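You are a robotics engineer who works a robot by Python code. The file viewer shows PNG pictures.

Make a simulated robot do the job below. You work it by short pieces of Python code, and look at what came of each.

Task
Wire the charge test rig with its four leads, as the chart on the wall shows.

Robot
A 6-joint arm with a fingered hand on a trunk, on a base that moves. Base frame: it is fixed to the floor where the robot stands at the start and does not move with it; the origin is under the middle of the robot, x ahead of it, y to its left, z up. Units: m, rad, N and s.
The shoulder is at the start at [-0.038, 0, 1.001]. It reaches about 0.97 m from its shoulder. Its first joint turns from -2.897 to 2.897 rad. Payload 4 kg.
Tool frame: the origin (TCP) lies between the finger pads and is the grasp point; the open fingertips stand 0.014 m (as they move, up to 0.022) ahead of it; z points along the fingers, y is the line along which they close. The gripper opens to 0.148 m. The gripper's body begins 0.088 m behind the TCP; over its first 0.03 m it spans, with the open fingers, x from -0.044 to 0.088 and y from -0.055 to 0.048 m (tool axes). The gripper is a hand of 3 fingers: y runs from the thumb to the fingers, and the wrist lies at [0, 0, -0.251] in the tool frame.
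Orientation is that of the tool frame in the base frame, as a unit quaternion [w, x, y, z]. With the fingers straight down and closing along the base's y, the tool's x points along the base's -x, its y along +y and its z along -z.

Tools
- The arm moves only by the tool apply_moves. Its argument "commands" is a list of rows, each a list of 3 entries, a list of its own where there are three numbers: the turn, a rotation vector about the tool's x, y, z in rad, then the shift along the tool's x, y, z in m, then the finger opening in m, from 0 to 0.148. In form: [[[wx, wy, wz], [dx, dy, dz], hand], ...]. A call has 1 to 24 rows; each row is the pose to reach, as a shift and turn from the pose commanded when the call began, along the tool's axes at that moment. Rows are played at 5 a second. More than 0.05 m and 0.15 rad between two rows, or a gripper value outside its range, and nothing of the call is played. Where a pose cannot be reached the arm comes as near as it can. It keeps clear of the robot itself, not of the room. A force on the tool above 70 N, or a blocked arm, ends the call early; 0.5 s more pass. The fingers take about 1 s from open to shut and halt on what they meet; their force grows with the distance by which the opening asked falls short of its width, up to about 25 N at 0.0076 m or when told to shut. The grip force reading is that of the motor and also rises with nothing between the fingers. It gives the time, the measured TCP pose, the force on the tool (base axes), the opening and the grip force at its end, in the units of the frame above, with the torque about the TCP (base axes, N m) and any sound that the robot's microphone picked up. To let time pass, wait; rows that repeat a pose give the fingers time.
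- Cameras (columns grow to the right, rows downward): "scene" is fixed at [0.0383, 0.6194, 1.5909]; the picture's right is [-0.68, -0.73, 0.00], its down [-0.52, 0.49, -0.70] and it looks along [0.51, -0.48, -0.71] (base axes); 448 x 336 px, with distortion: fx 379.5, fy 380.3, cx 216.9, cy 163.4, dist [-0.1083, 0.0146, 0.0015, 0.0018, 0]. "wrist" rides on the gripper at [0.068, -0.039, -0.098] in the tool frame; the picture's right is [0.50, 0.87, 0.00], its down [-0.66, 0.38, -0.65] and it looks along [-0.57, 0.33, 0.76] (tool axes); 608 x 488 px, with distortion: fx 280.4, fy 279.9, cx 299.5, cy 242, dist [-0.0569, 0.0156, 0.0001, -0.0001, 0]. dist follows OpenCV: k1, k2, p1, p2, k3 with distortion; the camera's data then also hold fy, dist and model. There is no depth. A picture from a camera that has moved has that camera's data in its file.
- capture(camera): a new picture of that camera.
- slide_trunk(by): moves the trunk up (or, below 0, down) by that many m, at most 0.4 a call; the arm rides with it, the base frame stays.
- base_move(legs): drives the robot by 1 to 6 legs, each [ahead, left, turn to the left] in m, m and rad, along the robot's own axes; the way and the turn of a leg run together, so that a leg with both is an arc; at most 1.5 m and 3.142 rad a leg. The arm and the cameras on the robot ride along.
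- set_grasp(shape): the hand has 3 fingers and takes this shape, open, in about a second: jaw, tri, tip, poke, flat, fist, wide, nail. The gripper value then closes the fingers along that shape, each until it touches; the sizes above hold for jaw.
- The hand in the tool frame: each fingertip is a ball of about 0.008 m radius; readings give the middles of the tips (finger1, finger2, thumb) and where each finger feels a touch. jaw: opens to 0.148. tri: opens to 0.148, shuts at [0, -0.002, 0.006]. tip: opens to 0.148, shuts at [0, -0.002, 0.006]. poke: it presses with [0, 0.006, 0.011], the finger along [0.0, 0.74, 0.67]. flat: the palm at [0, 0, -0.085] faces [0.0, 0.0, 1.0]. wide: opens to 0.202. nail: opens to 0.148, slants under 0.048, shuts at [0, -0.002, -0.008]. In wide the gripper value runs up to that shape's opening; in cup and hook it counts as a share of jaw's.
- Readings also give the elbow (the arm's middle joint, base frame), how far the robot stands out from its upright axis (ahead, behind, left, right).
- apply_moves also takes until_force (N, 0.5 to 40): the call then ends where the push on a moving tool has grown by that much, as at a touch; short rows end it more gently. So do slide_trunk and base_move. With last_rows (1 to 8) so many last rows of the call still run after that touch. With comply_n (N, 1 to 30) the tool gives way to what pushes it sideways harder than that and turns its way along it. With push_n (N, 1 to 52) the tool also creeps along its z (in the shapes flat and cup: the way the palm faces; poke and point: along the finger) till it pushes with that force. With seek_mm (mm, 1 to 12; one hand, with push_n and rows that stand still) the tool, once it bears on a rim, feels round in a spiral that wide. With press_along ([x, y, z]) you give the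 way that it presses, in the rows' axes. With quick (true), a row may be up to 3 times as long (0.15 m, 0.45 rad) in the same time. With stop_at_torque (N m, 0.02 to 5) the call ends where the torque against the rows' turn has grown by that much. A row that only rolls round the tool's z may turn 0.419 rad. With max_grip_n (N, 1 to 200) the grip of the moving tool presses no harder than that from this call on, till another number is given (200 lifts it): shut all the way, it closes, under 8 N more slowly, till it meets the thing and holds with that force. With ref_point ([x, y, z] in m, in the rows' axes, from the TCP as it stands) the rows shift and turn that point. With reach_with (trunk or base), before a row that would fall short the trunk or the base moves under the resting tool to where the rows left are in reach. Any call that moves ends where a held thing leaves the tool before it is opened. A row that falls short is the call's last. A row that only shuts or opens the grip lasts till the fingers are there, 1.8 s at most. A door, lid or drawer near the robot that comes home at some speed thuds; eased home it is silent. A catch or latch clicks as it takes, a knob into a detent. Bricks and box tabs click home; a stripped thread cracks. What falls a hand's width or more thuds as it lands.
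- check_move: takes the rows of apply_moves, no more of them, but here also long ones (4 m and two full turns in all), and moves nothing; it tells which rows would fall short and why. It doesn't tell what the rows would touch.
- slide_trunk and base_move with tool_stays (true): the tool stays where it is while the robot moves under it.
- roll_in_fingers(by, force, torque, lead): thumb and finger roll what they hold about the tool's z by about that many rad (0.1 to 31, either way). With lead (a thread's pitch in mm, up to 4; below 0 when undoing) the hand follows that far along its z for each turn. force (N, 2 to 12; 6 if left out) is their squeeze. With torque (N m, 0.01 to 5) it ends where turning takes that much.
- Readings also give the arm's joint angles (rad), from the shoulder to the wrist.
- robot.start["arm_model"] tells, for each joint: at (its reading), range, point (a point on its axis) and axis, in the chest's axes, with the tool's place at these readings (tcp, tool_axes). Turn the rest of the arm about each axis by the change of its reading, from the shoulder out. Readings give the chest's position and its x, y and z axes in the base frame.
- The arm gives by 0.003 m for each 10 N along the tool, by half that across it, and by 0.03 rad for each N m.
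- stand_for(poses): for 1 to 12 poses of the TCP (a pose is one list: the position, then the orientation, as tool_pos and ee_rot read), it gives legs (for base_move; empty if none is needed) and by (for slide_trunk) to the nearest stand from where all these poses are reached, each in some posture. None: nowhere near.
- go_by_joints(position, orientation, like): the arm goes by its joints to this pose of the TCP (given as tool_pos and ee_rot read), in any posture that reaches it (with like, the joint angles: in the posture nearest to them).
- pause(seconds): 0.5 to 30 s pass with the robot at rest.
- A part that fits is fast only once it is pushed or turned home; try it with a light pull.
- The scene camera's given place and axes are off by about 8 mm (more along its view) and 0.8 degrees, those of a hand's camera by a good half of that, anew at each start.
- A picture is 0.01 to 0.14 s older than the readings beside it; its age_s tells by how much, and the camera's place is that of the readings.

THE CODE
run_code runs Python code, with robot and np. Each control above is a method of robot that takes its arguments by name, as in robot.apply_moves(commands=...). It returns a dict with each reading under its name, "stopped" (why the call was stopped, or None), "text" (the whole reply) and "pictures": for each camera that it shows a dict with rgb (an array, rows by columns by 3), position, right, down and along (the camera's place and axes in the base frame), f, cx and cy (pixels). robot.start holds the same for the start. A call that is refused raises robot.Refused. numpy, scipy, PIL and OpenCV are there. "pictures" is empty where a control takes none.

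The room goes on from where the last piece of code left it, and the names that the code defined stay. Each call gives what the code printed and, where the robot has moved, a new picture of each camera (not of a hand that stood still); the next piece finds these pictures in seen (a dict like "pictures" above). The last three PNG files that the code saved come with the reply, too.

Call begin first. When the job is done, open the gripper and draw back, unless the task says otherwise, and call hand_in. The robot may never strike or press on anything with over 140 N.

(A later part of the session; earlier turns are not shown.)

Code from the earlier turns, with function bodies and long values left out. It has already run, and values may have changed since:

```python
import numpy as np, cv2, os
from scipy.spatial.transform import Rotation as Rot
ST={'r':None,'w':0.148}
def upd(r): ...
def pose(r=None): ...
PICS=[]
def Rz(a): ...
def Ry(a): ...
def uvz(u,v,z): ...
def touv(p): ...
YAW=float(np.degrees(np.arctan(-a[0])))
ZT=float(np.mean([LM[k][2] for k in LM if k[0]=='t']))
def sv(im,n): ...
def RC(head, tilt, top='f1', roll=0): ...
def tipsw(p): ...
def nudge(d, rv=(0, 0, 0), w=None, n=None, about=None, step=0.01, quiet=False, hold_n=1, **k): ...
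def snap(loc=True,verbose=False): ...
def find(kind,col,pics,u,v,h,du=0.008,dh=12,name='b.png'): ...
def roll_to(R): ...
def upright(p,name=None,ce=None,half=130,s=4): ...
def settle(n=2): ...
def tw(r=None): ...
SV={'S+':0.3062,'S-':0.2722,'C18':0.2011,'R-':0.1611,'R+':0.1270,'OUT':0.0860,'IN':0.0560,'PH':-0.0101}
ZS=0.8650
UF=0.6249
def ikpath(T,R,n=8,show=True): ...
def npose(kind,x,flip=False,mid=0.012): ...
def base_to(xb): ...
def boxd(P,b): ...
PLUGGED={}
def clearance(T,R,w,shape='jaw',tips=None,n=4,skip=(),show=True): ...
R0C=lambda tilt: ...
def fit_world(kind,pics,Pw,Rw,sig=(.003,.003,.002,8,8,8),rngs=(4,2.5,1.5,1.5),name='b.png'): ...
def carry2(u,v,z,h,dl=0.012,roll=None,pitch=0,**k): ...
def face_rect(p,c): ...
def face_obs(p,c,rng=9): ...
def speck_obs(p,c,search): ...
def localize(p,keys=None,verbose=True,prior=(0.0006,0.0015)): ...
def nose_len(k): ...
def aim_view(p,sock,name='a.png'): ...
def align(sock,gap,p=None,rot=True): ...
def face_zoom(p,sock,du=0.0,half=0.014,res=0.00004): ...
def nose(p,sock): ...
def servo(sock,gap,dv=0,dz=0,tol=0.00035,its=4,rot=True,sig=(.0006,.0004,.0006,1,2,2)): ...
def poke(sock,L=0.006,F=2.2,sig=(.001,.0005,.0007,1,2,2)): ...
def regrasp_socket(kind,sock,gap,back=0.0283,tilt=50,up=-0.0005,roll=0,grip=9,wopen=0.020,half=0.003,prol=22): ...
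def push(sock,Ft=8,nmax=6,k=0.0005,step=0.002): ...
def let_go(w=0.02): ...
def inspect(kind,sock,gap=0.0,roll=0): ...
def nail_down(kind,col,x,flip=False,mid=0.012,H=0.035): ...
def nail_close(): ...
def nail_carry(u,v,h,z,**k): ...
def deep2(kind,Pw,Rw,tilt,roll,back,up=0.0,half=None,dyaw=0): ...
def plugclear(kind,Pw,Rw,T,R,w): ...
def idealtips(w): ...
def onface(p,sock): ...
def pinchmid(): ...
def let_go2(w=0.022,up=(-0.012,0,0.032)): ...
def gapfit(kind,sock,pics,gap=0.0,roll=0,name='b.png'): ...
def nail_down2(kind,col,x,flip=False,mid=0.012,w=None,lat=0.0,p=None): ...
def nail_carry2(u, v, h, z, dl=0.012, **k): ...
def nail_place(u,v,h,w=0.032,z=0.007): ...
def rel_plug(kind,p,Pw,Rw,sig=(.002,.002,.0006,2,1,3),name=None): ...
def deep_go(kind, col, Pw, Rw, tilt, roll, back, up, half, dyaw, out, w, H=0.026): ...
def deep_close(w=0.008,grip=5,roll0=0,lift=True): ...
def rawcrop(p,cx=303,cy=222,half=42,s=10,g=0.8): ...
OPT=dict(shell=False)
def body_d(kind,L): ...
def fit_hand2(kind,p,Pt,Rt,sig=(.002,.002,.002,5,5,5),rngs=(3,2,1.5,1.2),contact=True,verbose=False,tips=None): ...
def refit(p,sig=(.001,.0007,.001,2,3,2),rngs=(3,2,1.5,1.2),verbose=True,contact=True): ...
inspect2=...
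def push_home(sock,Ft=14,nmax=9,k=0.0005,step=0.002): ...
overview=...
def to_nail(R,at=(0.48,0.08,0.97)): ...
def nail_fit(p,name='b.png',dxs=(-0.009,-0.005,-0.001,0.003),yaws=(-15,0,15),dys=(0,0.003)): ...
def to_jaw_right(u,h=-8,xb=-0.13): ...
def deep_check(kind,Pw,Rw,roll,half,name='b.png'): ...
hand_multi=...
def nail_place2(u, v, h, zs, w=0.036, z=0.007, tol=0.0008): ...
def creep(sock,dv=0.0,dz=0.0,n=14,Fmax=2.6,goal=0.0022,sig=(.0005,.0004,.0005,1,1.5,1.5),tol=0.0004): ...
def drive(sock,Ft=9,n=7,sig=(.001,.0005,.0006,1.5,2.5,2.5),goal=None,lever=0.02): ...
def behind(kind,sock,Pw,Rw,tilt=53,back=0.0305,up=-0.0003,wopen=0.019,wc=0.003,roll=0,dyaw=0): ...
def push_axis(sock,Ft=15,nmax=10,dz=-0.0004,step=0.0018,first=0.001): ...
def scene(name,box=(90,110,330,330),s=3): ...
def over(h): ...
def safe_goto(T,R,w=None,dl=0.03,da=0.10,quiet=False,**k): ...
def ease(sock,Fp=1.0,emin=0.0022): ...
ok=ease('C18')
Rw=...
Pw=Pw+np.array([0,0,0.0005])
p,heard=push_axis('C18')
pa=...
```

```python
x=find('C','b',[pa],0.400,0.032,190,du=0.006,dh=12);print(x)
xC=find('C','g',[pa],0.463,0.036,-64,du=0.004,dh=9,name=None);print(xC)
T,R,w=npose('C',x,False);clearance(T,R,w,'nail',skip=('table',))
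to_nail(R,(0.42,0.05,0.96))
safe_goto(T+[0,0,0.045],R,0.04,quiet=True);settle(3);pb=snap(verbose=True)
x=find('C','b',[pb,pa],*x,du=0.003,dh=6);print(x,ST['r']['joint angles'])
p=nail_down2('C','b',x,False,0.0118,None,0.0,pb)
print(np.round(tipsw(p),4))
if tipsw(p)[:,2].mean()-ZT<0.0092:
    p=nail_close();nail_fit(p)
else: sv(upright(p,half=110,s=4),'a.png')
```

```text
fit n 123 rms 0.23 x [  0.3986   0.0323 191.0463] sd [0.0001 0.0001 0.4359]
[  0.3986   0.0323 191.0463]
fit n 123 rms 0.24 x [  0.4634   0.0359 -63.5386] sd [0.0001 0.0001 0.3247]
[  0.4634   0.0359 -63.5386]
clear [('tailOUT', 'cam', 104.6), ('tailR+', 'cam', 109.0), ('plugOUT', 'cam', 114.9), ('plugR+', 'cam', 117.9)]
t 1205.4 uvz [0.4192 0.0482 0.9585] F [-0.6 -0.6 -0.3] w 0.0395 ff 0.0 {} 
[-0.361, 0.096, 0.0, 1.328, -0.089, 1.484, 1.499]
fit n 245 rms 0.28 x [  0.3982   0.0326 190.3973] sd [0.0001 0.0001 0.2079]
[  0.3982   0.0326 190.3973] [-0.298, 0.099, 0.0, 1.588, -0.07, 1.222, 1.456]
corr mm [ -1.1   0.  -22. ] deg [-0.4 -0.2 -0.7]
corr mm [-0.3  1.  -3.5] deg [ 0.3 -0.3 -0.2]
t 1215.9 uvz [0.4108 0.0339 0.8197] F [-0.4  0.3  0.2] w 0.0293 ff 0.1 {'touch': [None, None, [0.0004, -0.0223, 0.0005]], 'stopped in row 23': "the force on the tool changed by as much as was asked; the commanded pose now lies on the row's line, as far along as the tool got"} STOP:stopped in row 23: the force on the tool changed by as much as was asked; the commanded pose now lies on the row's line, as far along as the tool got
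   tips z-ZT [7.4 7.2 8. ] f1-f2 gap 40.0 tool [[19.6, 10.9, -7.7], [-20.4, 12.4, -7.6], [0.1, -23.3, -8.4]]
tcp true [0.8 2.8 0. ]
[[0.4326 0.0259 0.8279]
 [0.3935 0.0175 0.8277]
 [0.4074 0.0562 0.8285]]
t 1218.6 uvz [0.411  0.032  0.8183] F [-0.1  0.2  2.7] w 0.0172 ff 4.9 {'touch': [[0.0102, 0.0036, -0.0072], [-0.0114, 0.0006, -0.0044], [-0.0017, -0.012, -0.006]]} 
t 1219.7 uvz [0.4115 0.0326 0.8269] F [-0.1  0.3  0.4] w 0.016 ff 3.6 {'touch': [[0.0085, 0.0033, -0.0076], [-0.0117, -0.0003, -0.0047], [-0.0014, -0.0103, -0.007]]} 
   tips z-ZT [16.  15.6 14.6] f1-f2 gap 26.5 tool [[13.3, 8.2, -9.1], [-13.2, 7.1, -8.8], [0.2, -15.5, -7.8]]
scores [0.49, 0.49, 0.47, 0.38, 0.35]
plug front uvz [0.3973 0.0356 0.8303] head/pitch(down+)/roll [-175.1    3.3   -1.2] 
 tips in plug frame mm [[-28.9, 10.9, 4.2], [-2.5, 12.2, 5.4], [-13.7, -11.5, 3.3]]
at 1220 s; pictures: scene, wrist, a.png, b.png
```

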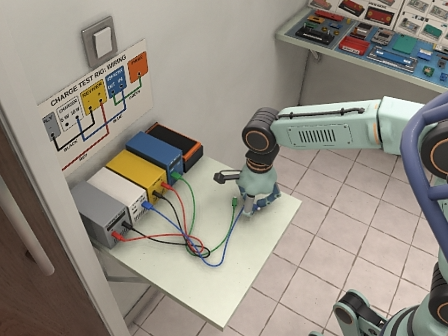

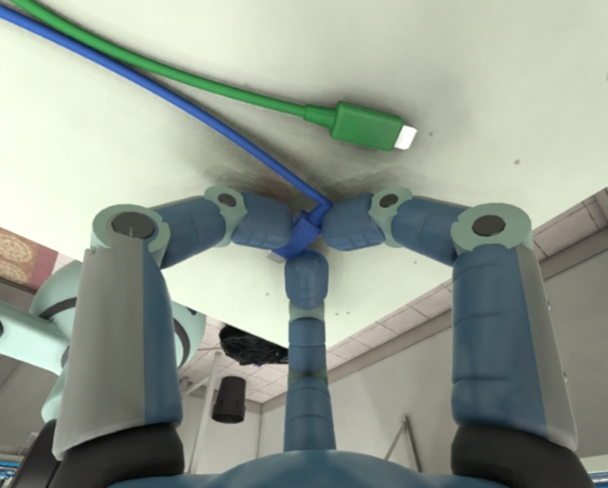

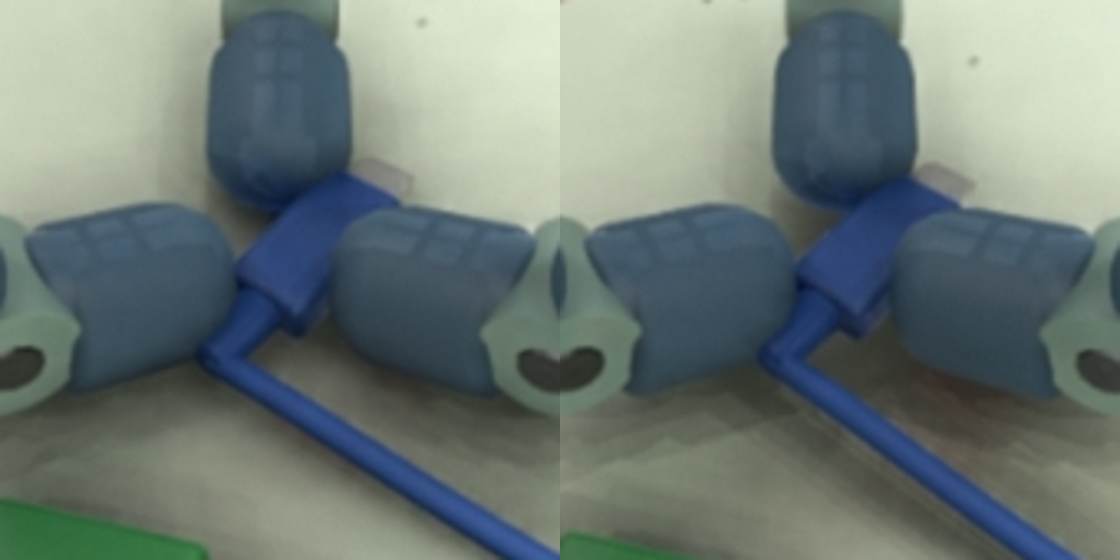

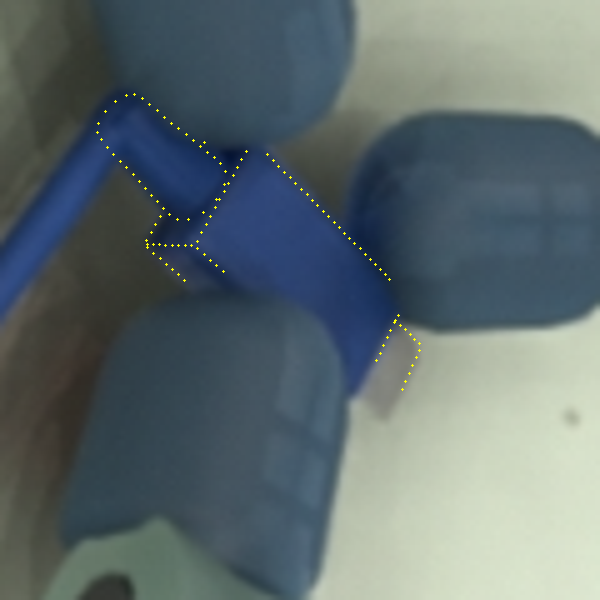

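```python
r=nudge((0,0,0.006),w=0.0,n=2,hold_n=2,max_grip_n=6)
nail_carry2(0.42,0.015,240,0.018,quiet=True);p=snap();refit(p,sig=(.002,.002,.001,4,4,6))
nail_carry2(0.44,0.025,-62,0.02,quiet=True);p=snap();refit(p,sig=(.002,.002,.001,4,4,6));print(ST['r']['joint angles'])
xC=find('C','g',[p,pa],*xC,du=0.004,dh=6,name='c.png');print(xC)
Cc=uvz(xC[0],xC[1],0)-Rz(YAW+xC[2])[:,0]*0.0125
def over(h): return touv(Cc+Rz(YAW+h)[:,0]*0.0125)[:2]
u_,v_=over(-54)
p1,p2=nail_place2(u_,v_,-54,0.0065,w=0.030)
Pw,Rw=fit_world('C',[p2],uvz(u_,v_,ZT+0.0098),Rz(YAW-54),sig=(.003,.003,.001,4,4,6))
sv(np.hstack([upright(q,ce=uvz(0.458,0.045,ZT+0.008),half=80,s=4) for q in (p1,p2)]),'a.png')
```

```text
t 1220.6 uvz [0.4109 0.034  0.834 ] F [ 0.1 -0.2 -0.3] w 0.0161 ff 4.5 {'touch': [[0.0088, 0.0034, -0.0071], [-0.0124, -0.0002, -0.0039], [-0.0015, -0.0097, -0.007]]} 
clear [('tailOUT', 'f1prox', 106.5), ('tailOUT', 'f1mid', 108.5)]
fit2 n 92 score 0.59 x [0.  0.2 0.2] [0.4 1.  0.3] sd [0.48 0.34 0.62] [1.9 0.9 0.5] tip d [5.7 6.6 6.7]
plug front uvz [0.4212 0.0144 0.84  ] head/pitch(down+)/roll [-119.6    4.3   -0.9] 
 tips in plug frame mm [[-29.0, 10.8, 3.7], [-2.5, 11.9, 5.4], [-14.2, -12.0, 5.4]]
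clear [('tailOUT', 'f2prox', 114.2), ('tailOUT', 'f2mid', 116.2)]
fit2 n 79 score 0.23 x [ 0.9 -0.2  0.7] [ 4.8 -3.9 -8.1] sd [0.7  0.44 0.83] [2.5 1.3 0.7] tip d [4.8 8.7 5.7]
plug front uvz [0.4382 0.0216 0.8433] head/pitch(down+)/roll [-70.5   0.6   3.6] 
 tips in plug frame mm [[-28.1, 7.9, 4.9], [-5.0, 14.0, 2.8], [-12.6, -11.0, 4.5]]
[-0.311, 0.183, 0.0, 1.543, -0.077, 1.182, -0.478]
fit n 164 rms 0.23 x [  0.4633   0.0359 -63.714 ] sd [0.0001 0.0001 0.3043]
[  0.4633   0.0359 -63.714 ]
clear [('tailOUT', 'f2prox', 76.6), ('tailOUT', 'f2mid', 78.6)]
place err [0.4 2.2 0. ]
place err [-0.1  0.   0. ]
t 1231.5 uvz [0.4593 0.0535 0.8301] F [-0.6 -0.4  1.1] w 0.0129 ff 4.6 {'touch': [[0.0059, 0.0021, -0.0036], [-0.0112, 0.0016, -0.0019], [-0.0042, -0.0101, -0.0017]], 'stopped in row 7': "the force on the tool changed by as much as was asked; the commanded pose now lies on the row's line, as far along as the tool got"} STOP:stopped in row 7: the force on the tool changed by as much as was asked; the commanded pose now lies on the row's line, as far along as the tool got
   tips z-ZT [19.9 17.9 17.9] f1-f2 gap 24.2 tool [[10.7, 4.5, -9.9], [-13.3, 6.3, -7.9], [-0.1, -14.8, -7.9]]
plug front uvz [0.4663 0.0377 0.8343] head/pitch(down+)/roll [-54.3   0.4   3.4] 
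 tips in plug frame mm [[-27.7, 6.1, 4.2], [-4.7, 13.1, 2.0], [-12.8, -10.4, 3.4]]
fit n 118 rms 0.35 x [-0.0009  0.0022 -0.      1.4028  0.1484  6.6684] sd [0.0004 0.0004 0.0009 3.0218 2.8359 0.9514]
front [0.4674 0.0399 0.8298] head/pitch/roll [-47.3   0.1   1.4]
at 1235 s; pictures: scene, wrist, c.png, b.png, a.png
```

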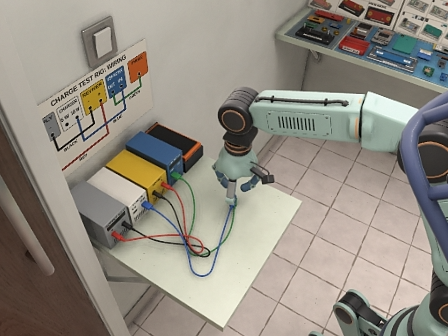

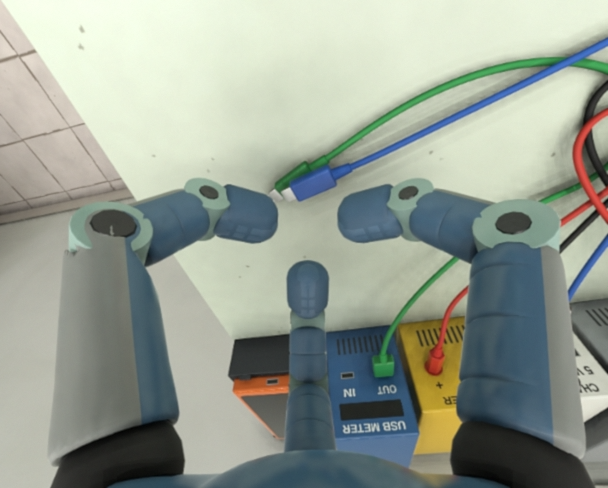

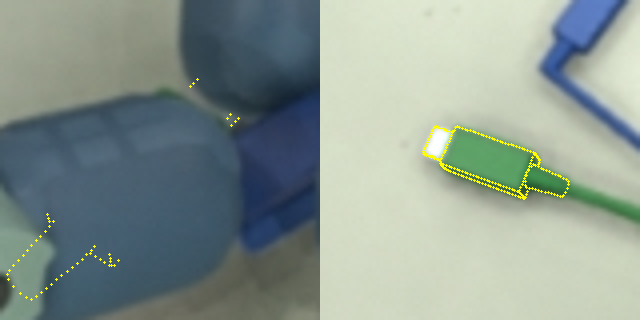

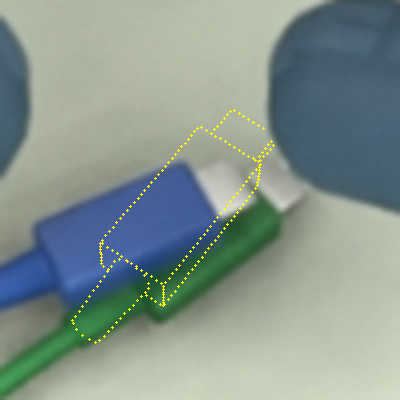

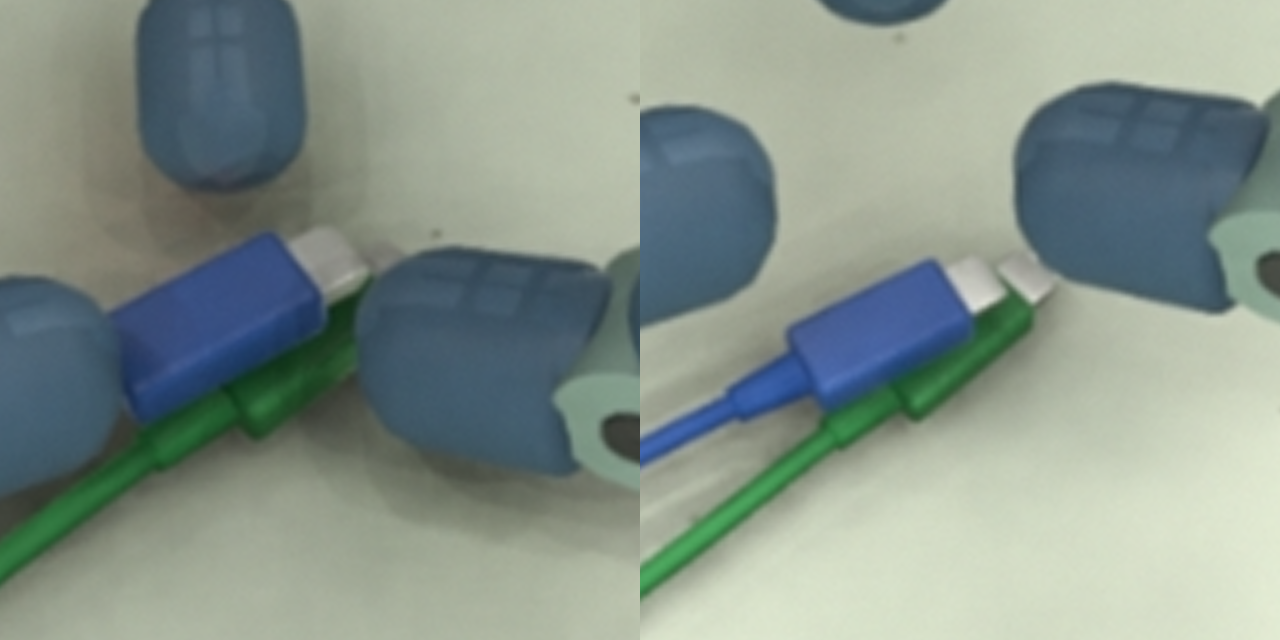

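```python
print({k:(v if not hasattr(v,'shape') or np.size(v)<10 else '...') for k,v in ST.items() if k!='pics'})
print(OPT,PLUGGED,len(PICS))
```

```text
{'r': {'stopped': None, 'text': "t: 1234.8\ntool_pos: [0.4307, 0.1628, 0.871]\nee_rot: [0.001, 0.236, 0.972, -0.001]\nwrist_force: [0.3, -0.7, 0.1]\nmean force: [0.11, 0.22, 0.08]\nmoment: [-0.05, -0.02, 0.0]\ngripper_width: 0.0289\nfinger_force: 0.0\nshape: nail\nfingertips: [[0.0182, 0.0111, -0.0083], [-0.02, 0.0106, -0.0079], [0.0003, -0.0229, -0.0078]]\njoint angles: [-0.347, 0.227, 0.0, 1.384, -0.089, 1.3, -0.728]\nelbow: [0.1074, 0.0411, 1.1758]\njoints allow a turn about the tool's z of: [3.665, -2.269]\ntrunk travel left (down, up): [-0.013, 0.304]\nrobot x, y, heading: [-0.0776, 0.0019, 0.009]\nstands out: [0.581, 0.309, 0.344, 0.26]\nchest position: [-0.1163, 0.0005, 0.8667]\nchest axes: [[0.9699, 0.0059, -0.2433], [-0.0061, 1.0, 0.0], [0.2433, 0.0015, 0.97]]", 't': 1234.8, 'tool_pos': [0.4307, 0.1628, 0.871], 'ee_rot': [0.001, 0.236, 0.972, -0.001], 'wrist_force': [0.3, -0.7, 0.1], 'mean force': [0.11, 0.22, 0.08], 'moment': [-0.05, -0.02, 0.0], 'gripper_width': 0.0289, 'finger_force': 0.0, 'shape': 'nail', 'fingertips': [[0.0182, 0.0111, -0.0083], [-0.02, 0.0106, -0.0079], [0.0003, -0.0229, -0.0078]], 'joint angles': [-0.347, 0.227, 0.0, 1.384, -0.089, 1.3, -0.728], 'elbow': [0.1074, 0.0411, 1.1758], "joints allow a turn about the tool's z of": [3.665, -2.269], 'trunk travel left (down, up)': [-0.013, 0.304], 'robot x, y, heading': [-0.0776, 0.0019, 0.009], 'stands out': [0.581, 0.309, 0.344, 0.26], 'chest position': [-0.1163, 0.0005, 0.8667], 'chest axes': [[0.9699, 0.0059, -0.2433], [-0.0061, 1.0, 0.0], [0.2433, 0.0015, 0.97]], 'pictures': {}}, 'w': 0.03, 'g': {'kind': 'C', 'col': 'b', 'x': array([  0.3982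,   0.0326, 190.3973]), 'R': array([[ 0.9112,  0.4119,  0.    ],
       [ 0.4119, -0.9112,  0.    ],
       [ 0.    ,  0.    , -1.    ]]), 'T': array([0.3913, 0.1283, 0.8201]), 'top': 'nail', 'w': 0.03013333333333333, 'flip': False, 'mid': 0.0118}, 'Pt': array([-0.0149, -0.0074, -0.0051]), 'Rt': array([[-0.974 , -0.2267,  0.0056],
       [-0.2266,  0.9719, -0.0636],
       [ 0.009 , -0.0632, -0.998 ]]), 'croll': 0, 'deep': (array([0.4283, 0.1605, 0.8406]), array([[ 0.7433, -0.4357,  0.5075],
       [-0.0857, -0.8145, -0.5738],
       [ 0.6634,  0.383 , -0.6428]]), array([0., 0., 1.]), array([0.44  , 0.1476, 0.8319]), array([[ 0.7071,  0.7069,  0.0135],
       [-0.707 ,  0.7072, -0.0005],
       [-0.0099, -0.0092,  0.9999]]))}
{'shell': False} {'R-': 'B', 'S-': 'B', 'R+': 'B', 'S+': 'B', 'OUT': 'A', 'C18': 'A'} 465
at 1235 s; pictures: none, as the robot has not moved
```

```python
p1,p2=PICS[-2],PICS[-1]
print(touv(p1['tp']),touv(p2['tp']))
res=[]
for h in (-68,-73,-78):
    Pw=uvz(0.462,0.044,0.830);Rw=Rz(YAW+h)
    P,R=fit_world('C',[p1,p2],Pw,Rw,sig=(.003,.003,.001,5,5,5),name='b%d.png'%(-h))
    res.append((P,R))
```

```text
[0.4591 0.0543 0.8314] [0.4572 0.0544 0.871 ]
fit n 205 rms 0.4 x [-0.0029 -0.0014  0.0051 -6.9356  9.5817 -0.5689] sd [0.0001 0.0002 0.0003 1.6501 0.7108 0.478 ]
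front [0.4593 0.0463 0.8331] head/pitch/roll [-69.2   9.5  -7. ]
fit n 204 rms 0.4 x [-0.0027 -0.0026  0.0049 -6.9206  9.1923  4.2406] sd [0.0001 0.0002 0.0003 1.6973 0.7239 0.4807]
front [0.4594 0.0462 0.833 ] head/pitch/roll [-69.3   9.4  -6.6]
fit n 206 rms 0.38 x [-0.0031 -0.0042  0.0058 -6.6045 -1.7964  3.6133] sd [0.0001 0.0002 0.0003 1.8563 1.0582 0.6641]
front [0.458  0.0464 0.8361] head/pitch/roll [-74.3  -1.6  -6.7]
at 1235 s; pictures: b68.png, b73.png, b78.png
```

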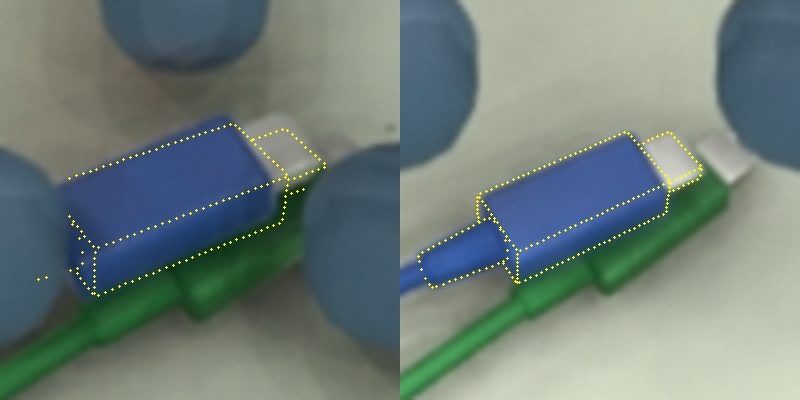

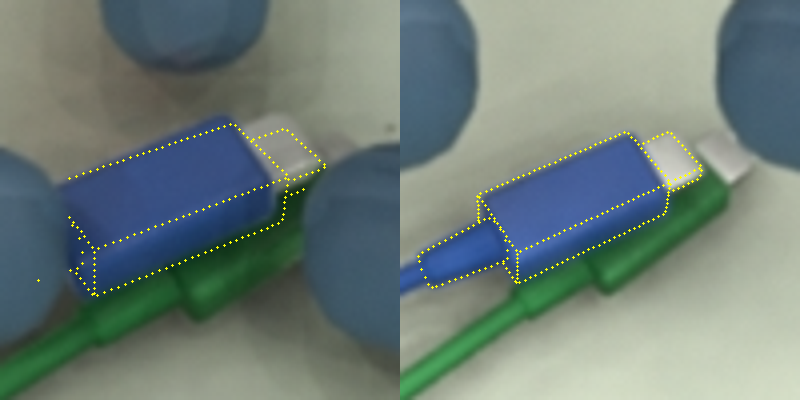

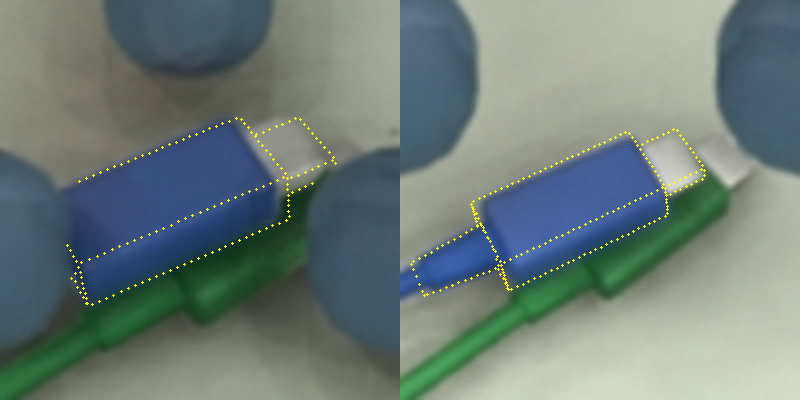

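```python
sv(upright(p2,half=200,s=2),'a.png')
```

```text
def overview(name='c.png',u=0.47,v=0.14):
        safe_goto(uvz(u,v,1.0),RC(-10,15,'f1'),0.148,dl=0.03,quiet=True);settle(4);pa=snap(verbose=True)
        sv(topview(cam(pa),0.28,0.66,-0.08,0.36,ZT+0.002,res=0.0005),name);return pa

at 1235 s; pictures: a.png
```

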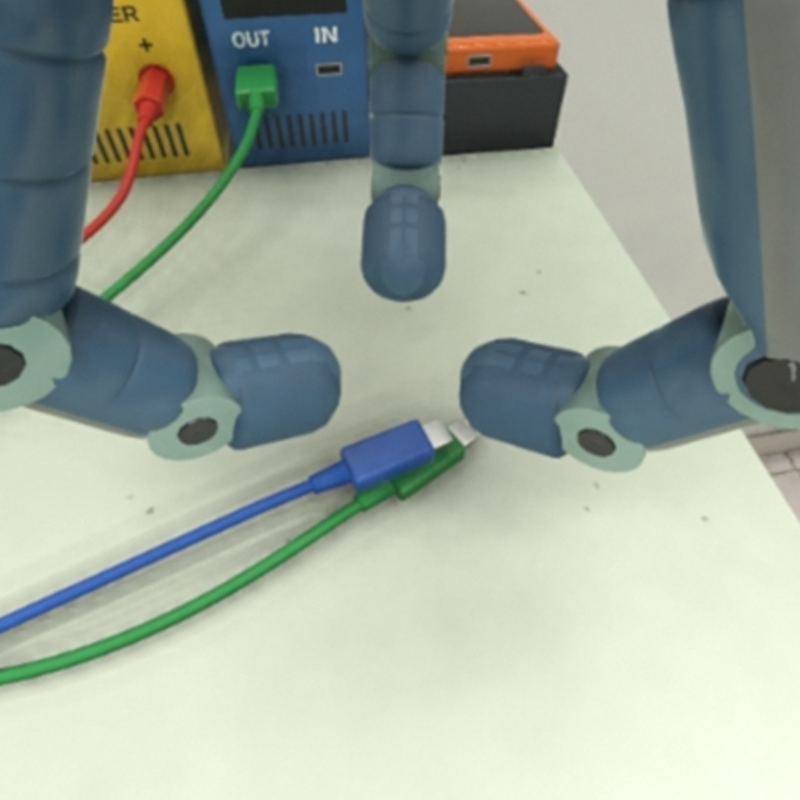

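```python
r=nudge((0,0,0.93-pose()[0][2]),hold_n=1,quiet=True)
r=upd(robot.set_grasp(shape='jaw'));ST['w']=0.148
r=nudge((0,0,0),w=0.07,n=1,hold_n=4,max_grip_n=200,quiet=True)
print(r['joint angles'])
R=RC(-66,0,'f1');p0,R0=pose();print(np.degrees(Rot.from_matrix(R0.T@R).as_rotvec()))
roll_to(RC(-50,0,'f1'));base_to(-0.19)
print(ST['r']['joint angles'],touv(pose()[0]))
```

```text
[-0.358, 0.216, 0.0, 1.232, -0.087, 1.461, -0.731]
[  0.2052   0.1382 174.7805]
t 1243.0 uvz [0.458  0.0528 0.9296] F [-0.2 -0.1 -1. ] w 0.0688 ff 0.0 {} 
[-0.356, 0.211, 0.0, 1.243, -0.089, 1.456, 2.033]
base [-0.1822, -0.0052, 0.004] None
[-0.288, 0.773, 0.0, 0.216, -0.077, 1.911, 1.932] [0.4594 0.0525 0.928 ]
at 1246 s; pictures: scene, wrist
```

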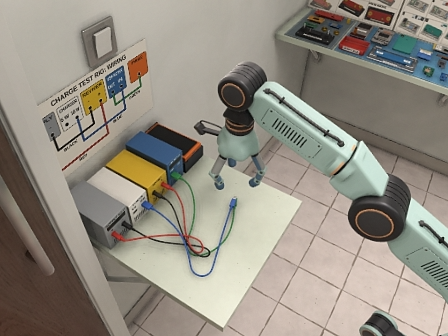

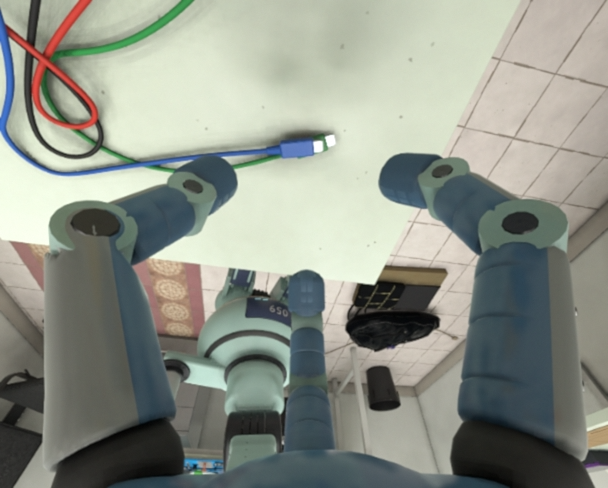

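```python
Pw=uvz(0.459,0.046,0.831);Rw=Rz(YAW-72)
for dy in (0,6):
    T,R,U=deep2('C',Pw,Rw,50,0,0.018,0.0015,None,dy)
    print(touv(T));print(np.round(ikpath(T+U*0.026,R,6,False),2))
print(np.round(ikpath(uvz(0.45,0.06,0.88),RC(-55,25,'f1'),6,False),2))
```

```text
[0.4534 0.0633 0.8401]
[[-0.35  0.56  0.    0.68 -0.22  1.61  2.07]
 [-0.42  0.49  0.    0.87 -0.38  1.48  2.22]
 [-0.48  0.47  0.    0.99 -0.55  1.4   2.4 ]
 [-0.53  0.47  0.    1.08 -0.72  1.37  2.59]
 [-0.58  0.49  0.    1.14 -0.88  1.38  2.78]
 [-0.62  0.54  0.    1.18 -1.03  1.43  2.95]]
[0.4534 0.0633 0.8401]
[[-0.35  0.55  0.    0.7  -0.22  1.59  2.05]
 [-0.41  0.47  0.    0.9  -0.38  1.44  2.2 ]
 [-0.47  0.44  0.    1.04 -0.55  1.35  2.37]
 [-0.53  0.43  0.    1.15 -0.73  1.3   2.56]
 [-0.58  0.44  0.    1.23 -0.9   1.29  2.75]
 [-0.62  0.48  0.    1.29 -1.06  1.33  2.93]]
[[-0.32  0.59  0.    0.6  -0.14  1.67  1.99]
 [-0.35  0.52  0.    0.78 -0.21  1.54  2.04]
 [-0.38  0.47  0.    0.9  -0.28  1.44  2.11]
 [-0.41  0.43  0.    1.01 -0.37  1.35  2.19]
 [-0.44  0.4   0.    1.1  -0.45  1.28  2.28]
 [-0.47  0.38  0.    1.19 -0.55  1.22  2.37]]
at 1246 s; pictures: none, as the robot has not moved
```

```python
pa=snap(verbose=True)
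safe_goto(uvz(0.45,0.06,0.885),RC(-55,25,'f1'),0.06,quiet=True);settle(3);p1=snap(verbose=True)
T,R,U=deep2('C',Pw,Rw,50,0,0.018,0.0015,None,6)
safe_goto(T+U*0.032,R,0.05,quiet=True);settle(3);p2=snap(verbose=True);print(ST['r']['joint angles'])
for h in (-70,-76):
    P,R=fit_world('C',[pa,p1,p2],uvz(0.459,0.046,0.831),Rz(YAW+h),sig=(.003,.003,.002,5,5,8),name='b%d.png'%(-h))
sv(upright(p2,half=120,s=3),'a.png')
```

```text
loc face 0 specks 4 median px 0.06 dx [ 0.1 -0.1  0.4 -0.4  0.3  0.3]
loc face 0 specks 2 median px 0.18 dx [ 0.3  0.4 -0.5  0.3 -0.4 -0.6]
[-0.616, 0.478, 0.0, 1.269, -1.058, 1.339, 2.906]
fit n 361 rms 0.38 x [ 0.0012  0.0016 -0.0005 -5.9214  1.7642 -4.8979] sd [0.0001 0.0001 0.0002 0.9995 0.8358 0.3091]
front [0.4599 0.0451 0.8302] head/pitch/roll [-75.    1.5  -6. ]
fit n 360 rms 0.38 x [ 0.001   0.0004 -0.0008  2.2841  2.6489  0.4712] sd [0.0001 0.0001 0.0002 1.5705 0.72   0.3279]
front [0.4598 0.0452 0.8296] head/pitch/roll [-75.5   2.6   2.3]
at 1253 s; pictures: scene, wrist, b70.png, b76.png, a.png
```

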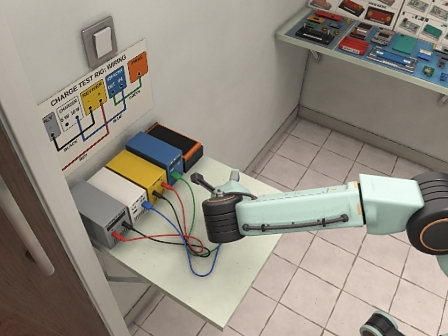

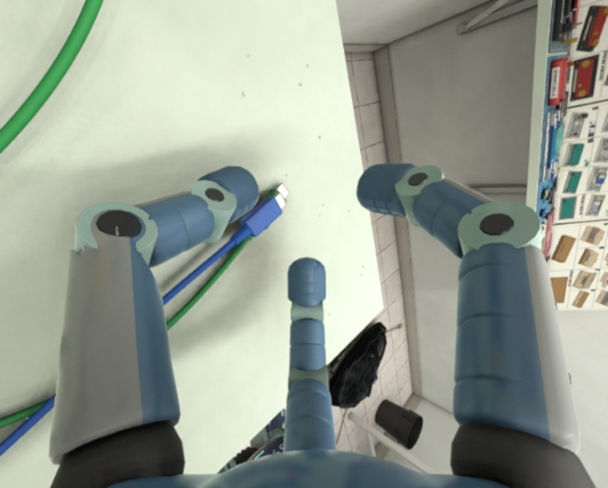

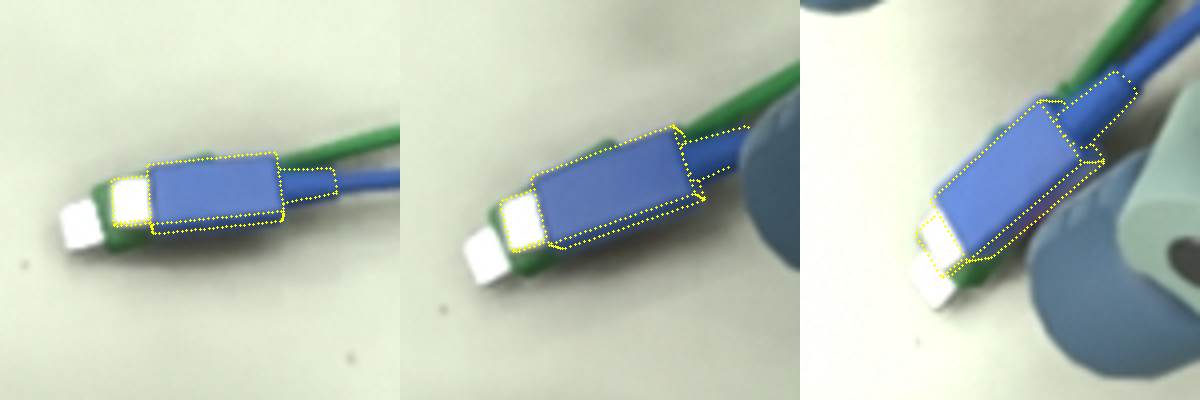

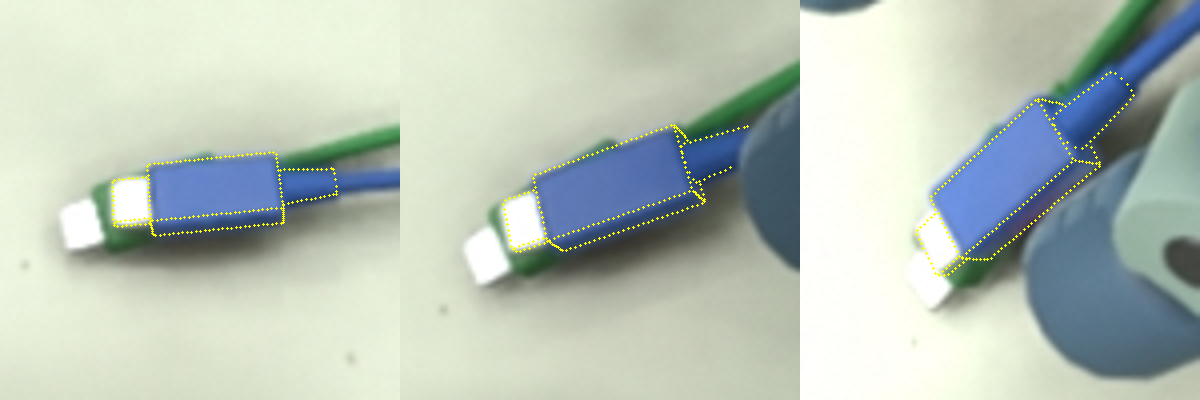

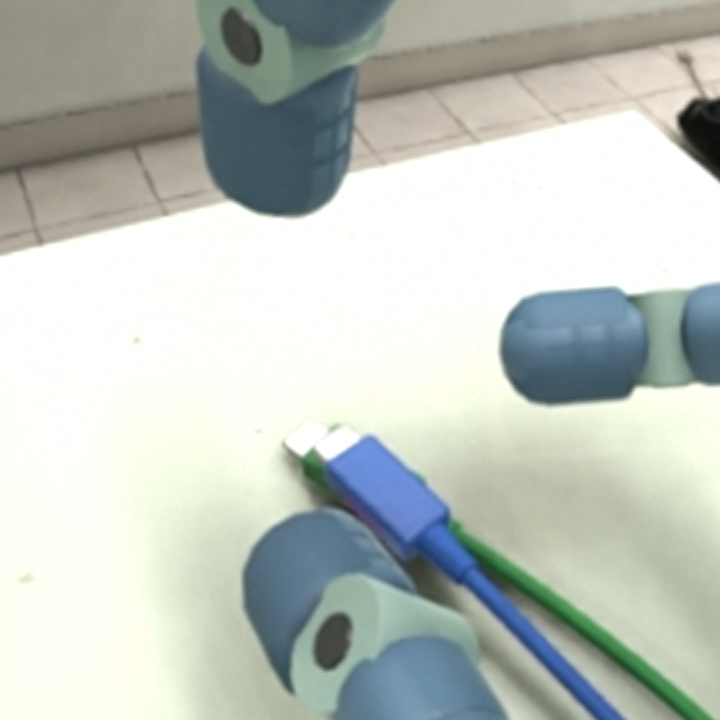

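```python
Pw=uvz(0.4598,0.0452,0.8299);Rw=Rz(YAW-75.3)@Ry(1.5)
p=deep_go('C','b',Pw,Rw,50,0,0.018,0.0015,None,5,0.0,0.024)
```

```text
clear [('table', 'f2nail', -1.8), ('table', 'thnail', -1.8), ('table', 'f2dist', -0.3)]
plug clear (np.float64(3.6), 'thdist')
corr mm [ -2.2   0.8 -14.5] deg [-0.2  0.1 -0.2]
fit n 100 rms 0.3 x [ 0.0001 -0.0007  0.0008  0.2721 -0.8138  1.0902] sd [0.0002 0.0003 0.0004 1.4783 0.726  0.4721]
front [0.4594 0.045  0.8309] head/pitch/roll [-74.2   0.7   0.3]
plug shift mm [-0.7 -0.3  0.7]
corr mm [ 1.3  3.5 -9.8] deg [-0.2  0.1 -0.3]
err [ 0.7 -1.7 -0.8] F [ 0.2 -0.4  0.7] [-0.607, 0.546, 0.0, 1.225, -1.019, 1.365, 2.967]
   tips z-ZT [29.2  8.4  7.4] f1-f2 gap 34.0 tool [[16.9, 9.9, 6.4], [-17.1, 9.8, 4.6], [-0.3, -20.2, 5.5]]
fit n 118 rms 0.28 x [-0.0013  0.0005  0.0008 -0.1142 -0.4264  0.425 ] sd [0.0002 0.0002 0.0004 1.4249 0.6379 0.4528]
front [0.46   0.0466 0.8309] head/pitch/roll [-74.9   1.1  -0.1]
closed tips in rolled plug frame [[-4.5, 0.4, 17.2], [-18.4, -14.0, -0.3], [-20.4, 12.5, -0.4]]
at 1259 s; pictures: scene, wrist, b.png, a.png
```

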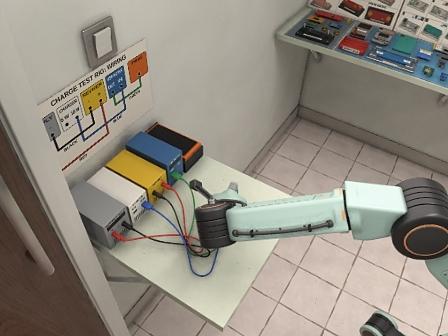

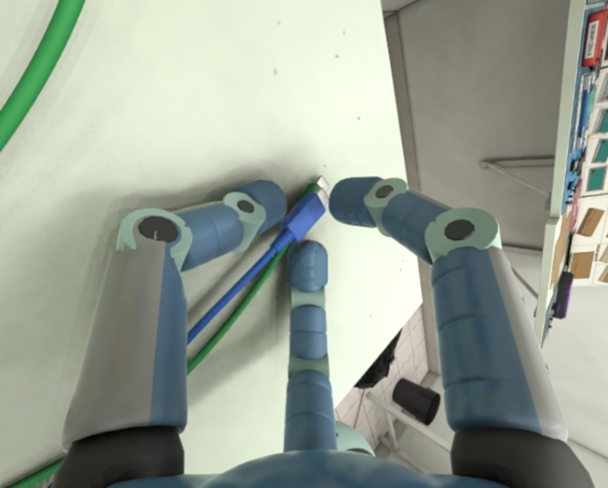

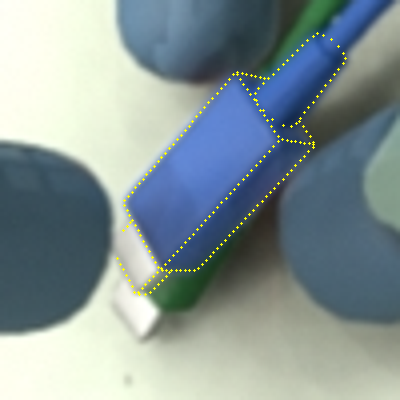

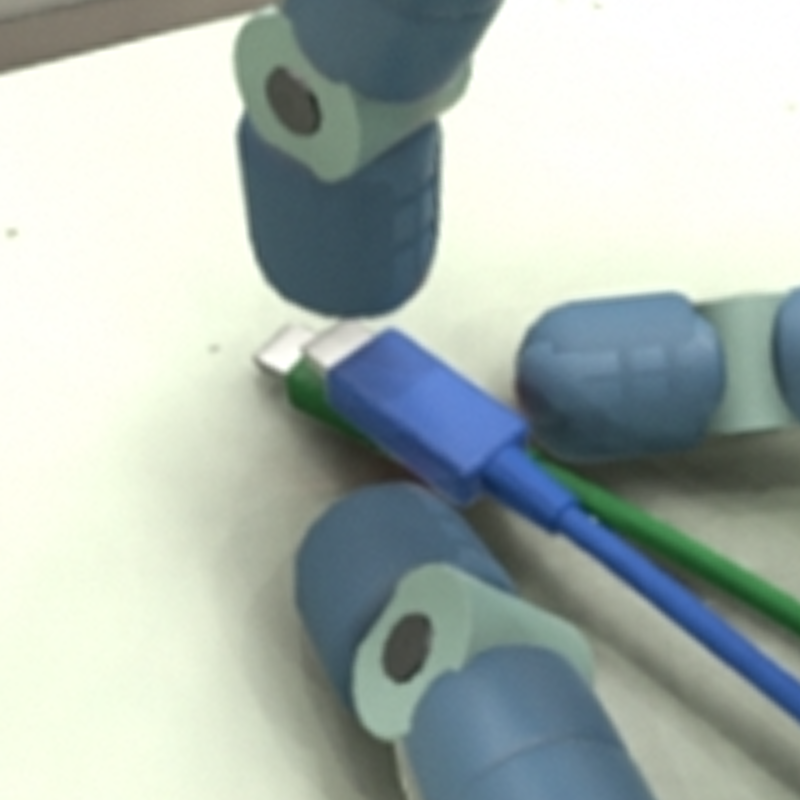

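```python
f=touv(Rw[:,0]);l=touv(Rw[:,1]);d=0.002*f+0.0006*l;d[2]=0
r=nudge(d,w=0.020,n=2,hold_n=3);r=settle(2);print(np.round(touv(r['mean force']),1));tw()
p,m=deep_check('C',Pw,Rw,0,None)
print(r['text'])
sv(upright(p,half=80,s=5),'a.png')
```

```text
t 1260.4 uvz [0.4569 0.0628 0.8397] F [0.2 0.2 0.6] w 0.0174 ff 2.0 {'touch': [None, [-0.0082, 0.002, 0.005], [-0.0041, -0.009, 0.0047]]} 
[-0.1  0.4  0.6]
   tips z-ZT [26.8 10.8 11. ] f1-f2 gap 24.6 tool [[12.7, 6.7, 5.5], [-11.9, 6.9, 5.8], [0.6, -14.9, 5.3]]
fit n 78 rms 0.37 x [ 0.0014 -0.0002  0.0012 -1.1451 -0.8254 -0.9945] sd [0.0003 0.0003 0.0004 1.7137 0.8277 0.5517]
front [0.4598 0.0437 0.8313] head/pitch/roll [-76.3   0.7  -1.2]
closed tips [[-4.9, 1.6, 16.9], [-18.5, -12.9, -0.8], [-21.2, 13.6, -0.3]]
t: 1261.2
tool_pos: [0.4283, 0.171, 0.8398]
ee_rot: [0.282, 0.888, -0.209, 0.298]
wrist_force: [-0.7, 0.8, 0.4]
mean force: [-0.16, 0.34, 0.65]
moment: [-0.03, -0.02, 0.0]
gripper_width: 0.0147
finger_force: 0.5
shape: jaw
fingertips: [[0.0127, 0.0067, 0.0055], [-0.0119, 0.0069, 0.0058], [0.0006, -0.0149, 0.0053]]
touch: [-, [-0.0098, 0.0051, 0.0105], -]
joint angles: [-0.602, 0.548, 0.0, 1.222, -1.019, 1.361, 2.964]
elbow: [0.0532, 0.1293, 1.1052]
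joints allow a turn about the tool's z of: [0.0, -5.934]
trunk travel left (down, up): [-0.012, 0.305]
robot x, y, heading: [-0.1823, -0.0052, 0.006]
stands out: [0.664, 0.309, 0.39, 0.26]
chest position: [-0.2272, -0.0011, 0.8674]
chest axes: [[0.97, 0.006, -0.2432], [-0.0061, 1.0, 0.0], [0.2432, 0.0015, 0.97]]
at 1261 s; pictures: scene, wrist, b.png, a.png
```

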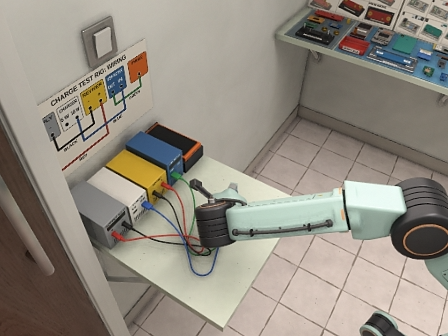

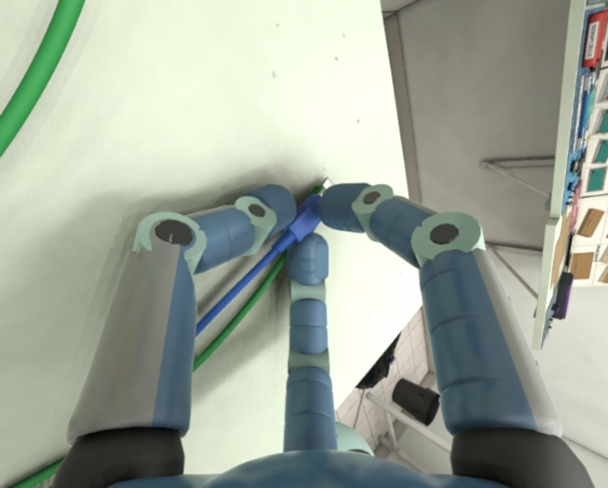

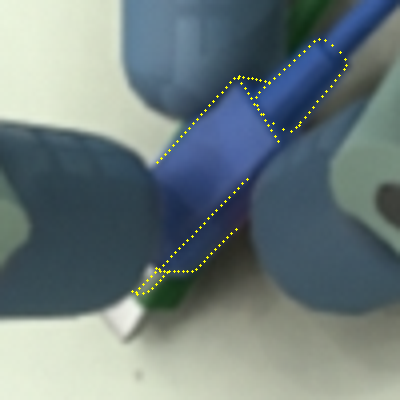

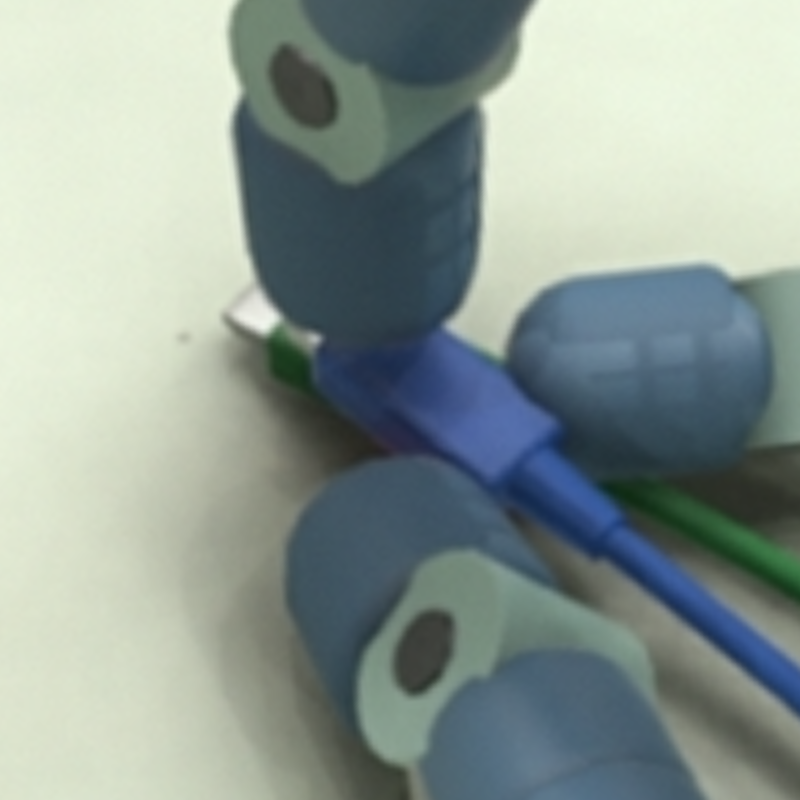

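```python
p=deep_close(w=0.007,grip=5);print(ST['r']['text'].split('joint angles')[0])
r=nudge((0,0,0.012),n=4,hold_n=2);r=settle(2);tw();p=snap()
print(r['text'].split('joint angles')[0])
out=hand_multi(p,rolls=(0,),dxs=(-0.002,0.001),dzs=(-0.002,0.001),dys=(-0.001,0.001))
sv(upright(p,half=80,s=5),'a.png')
```

```text
t 1262.6 uvz [0.4569 0.0627 0.8395] F [-0.1 -0.1 -0.1] w 0.0132 ff 4.8 {'touch': [None, [-0.0075, 0.0041, 0.005], [-0.0029, -0.007, 0.0053]]} 
   tips z-ZT [23.1 13.5 11.1] f1-f2 gap 15.5 tool [[5.9, 3.4, 2.1], [-8.8, 7.7, 4.7], [-0.2, -13.4, 4.8]]
t: 1262.6
tool_pos: [0.4284, 0.1708, 0.8395]
ee_rot: [0.282, 0.888, -0.209, 0.298]
wrist_force: [0.5, 0.1, 0.3]
mean force: [-0.07, -0.09, -0.12]
moment: [0.0, -0.03, 0.02]
gripper_width: 0.0132
finger_force: 4.8
shape: jaw
fingertips: [[0.0059, 0.0034, 0.0021], [-0.0088, 0.0077, 0.0047], [-0.0002, -0.0134, 0.0048]]
touch: [-, [-0.0075, 0.0041, 0.005], [-0.0029, -0.007, 0.0053]]

t 1263.9 uvz [0.4558 0.0632 0.853 ] F [-0.3 -0.1 -0.2] w 0.0126 ff 4.3 {'touch': [None, [-0.0065, 0.004, 0.0053], [-0.0037, -0.0076, 0.0052]]} 
   tips z-ZT [36.6 27.  23.8] f1-f2 gap 15.5 tool [[5.9, 3.4, 2.1], [-8.8, 7.7, 4.7], [0.1, -13.1, 6.4]]
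t: 1264.6
tool_pos: [0.4271, 0.171, 0.853]
ee_rot: [0.282, 0.888, -0.209, 0.298]
wrist_force: [-0.3, 1.1, -1.6]
mean force: [0.28, 0.3, -0.04]
moment: [-0.02, 0.0, 0.01]
gripper_width: 0.0118
finger_force: 5.6
shape: jaw
fingertips: [[0.0059, 0.0034, 0.0021], [-0.0088, 0.0077, 0.0047], [0.0001, -0.0131, 0.0064]]
touch: [-, [-0.0068, 0.0035, 0.005], [-0.0032, -0.0065, 0.0051]]

0.51 plug front uvz [0.4608 0.0418 0.8429] head/pitch(down+)/roll [-75.3   1.5  -7.4] 
 tips in plug frame mm [[-15.2, -1.0, 13.0], [-19.0, -11.1, 1.9], [-21.4, 11.5, 1.6]]
0.5 plug front uvz [0.4609 0.042  0.8431] head/pitch(down+)/roll [-75.4   1.3  -7. ] 
 tips in plug frame mm [[-15.0, -1.0, 12.9], [-18.9, -11.2, 1.9], [-21.2, 11.4, 1.4]]
at 1265 s; pictures: scene, wrist, b.png, a.png
```

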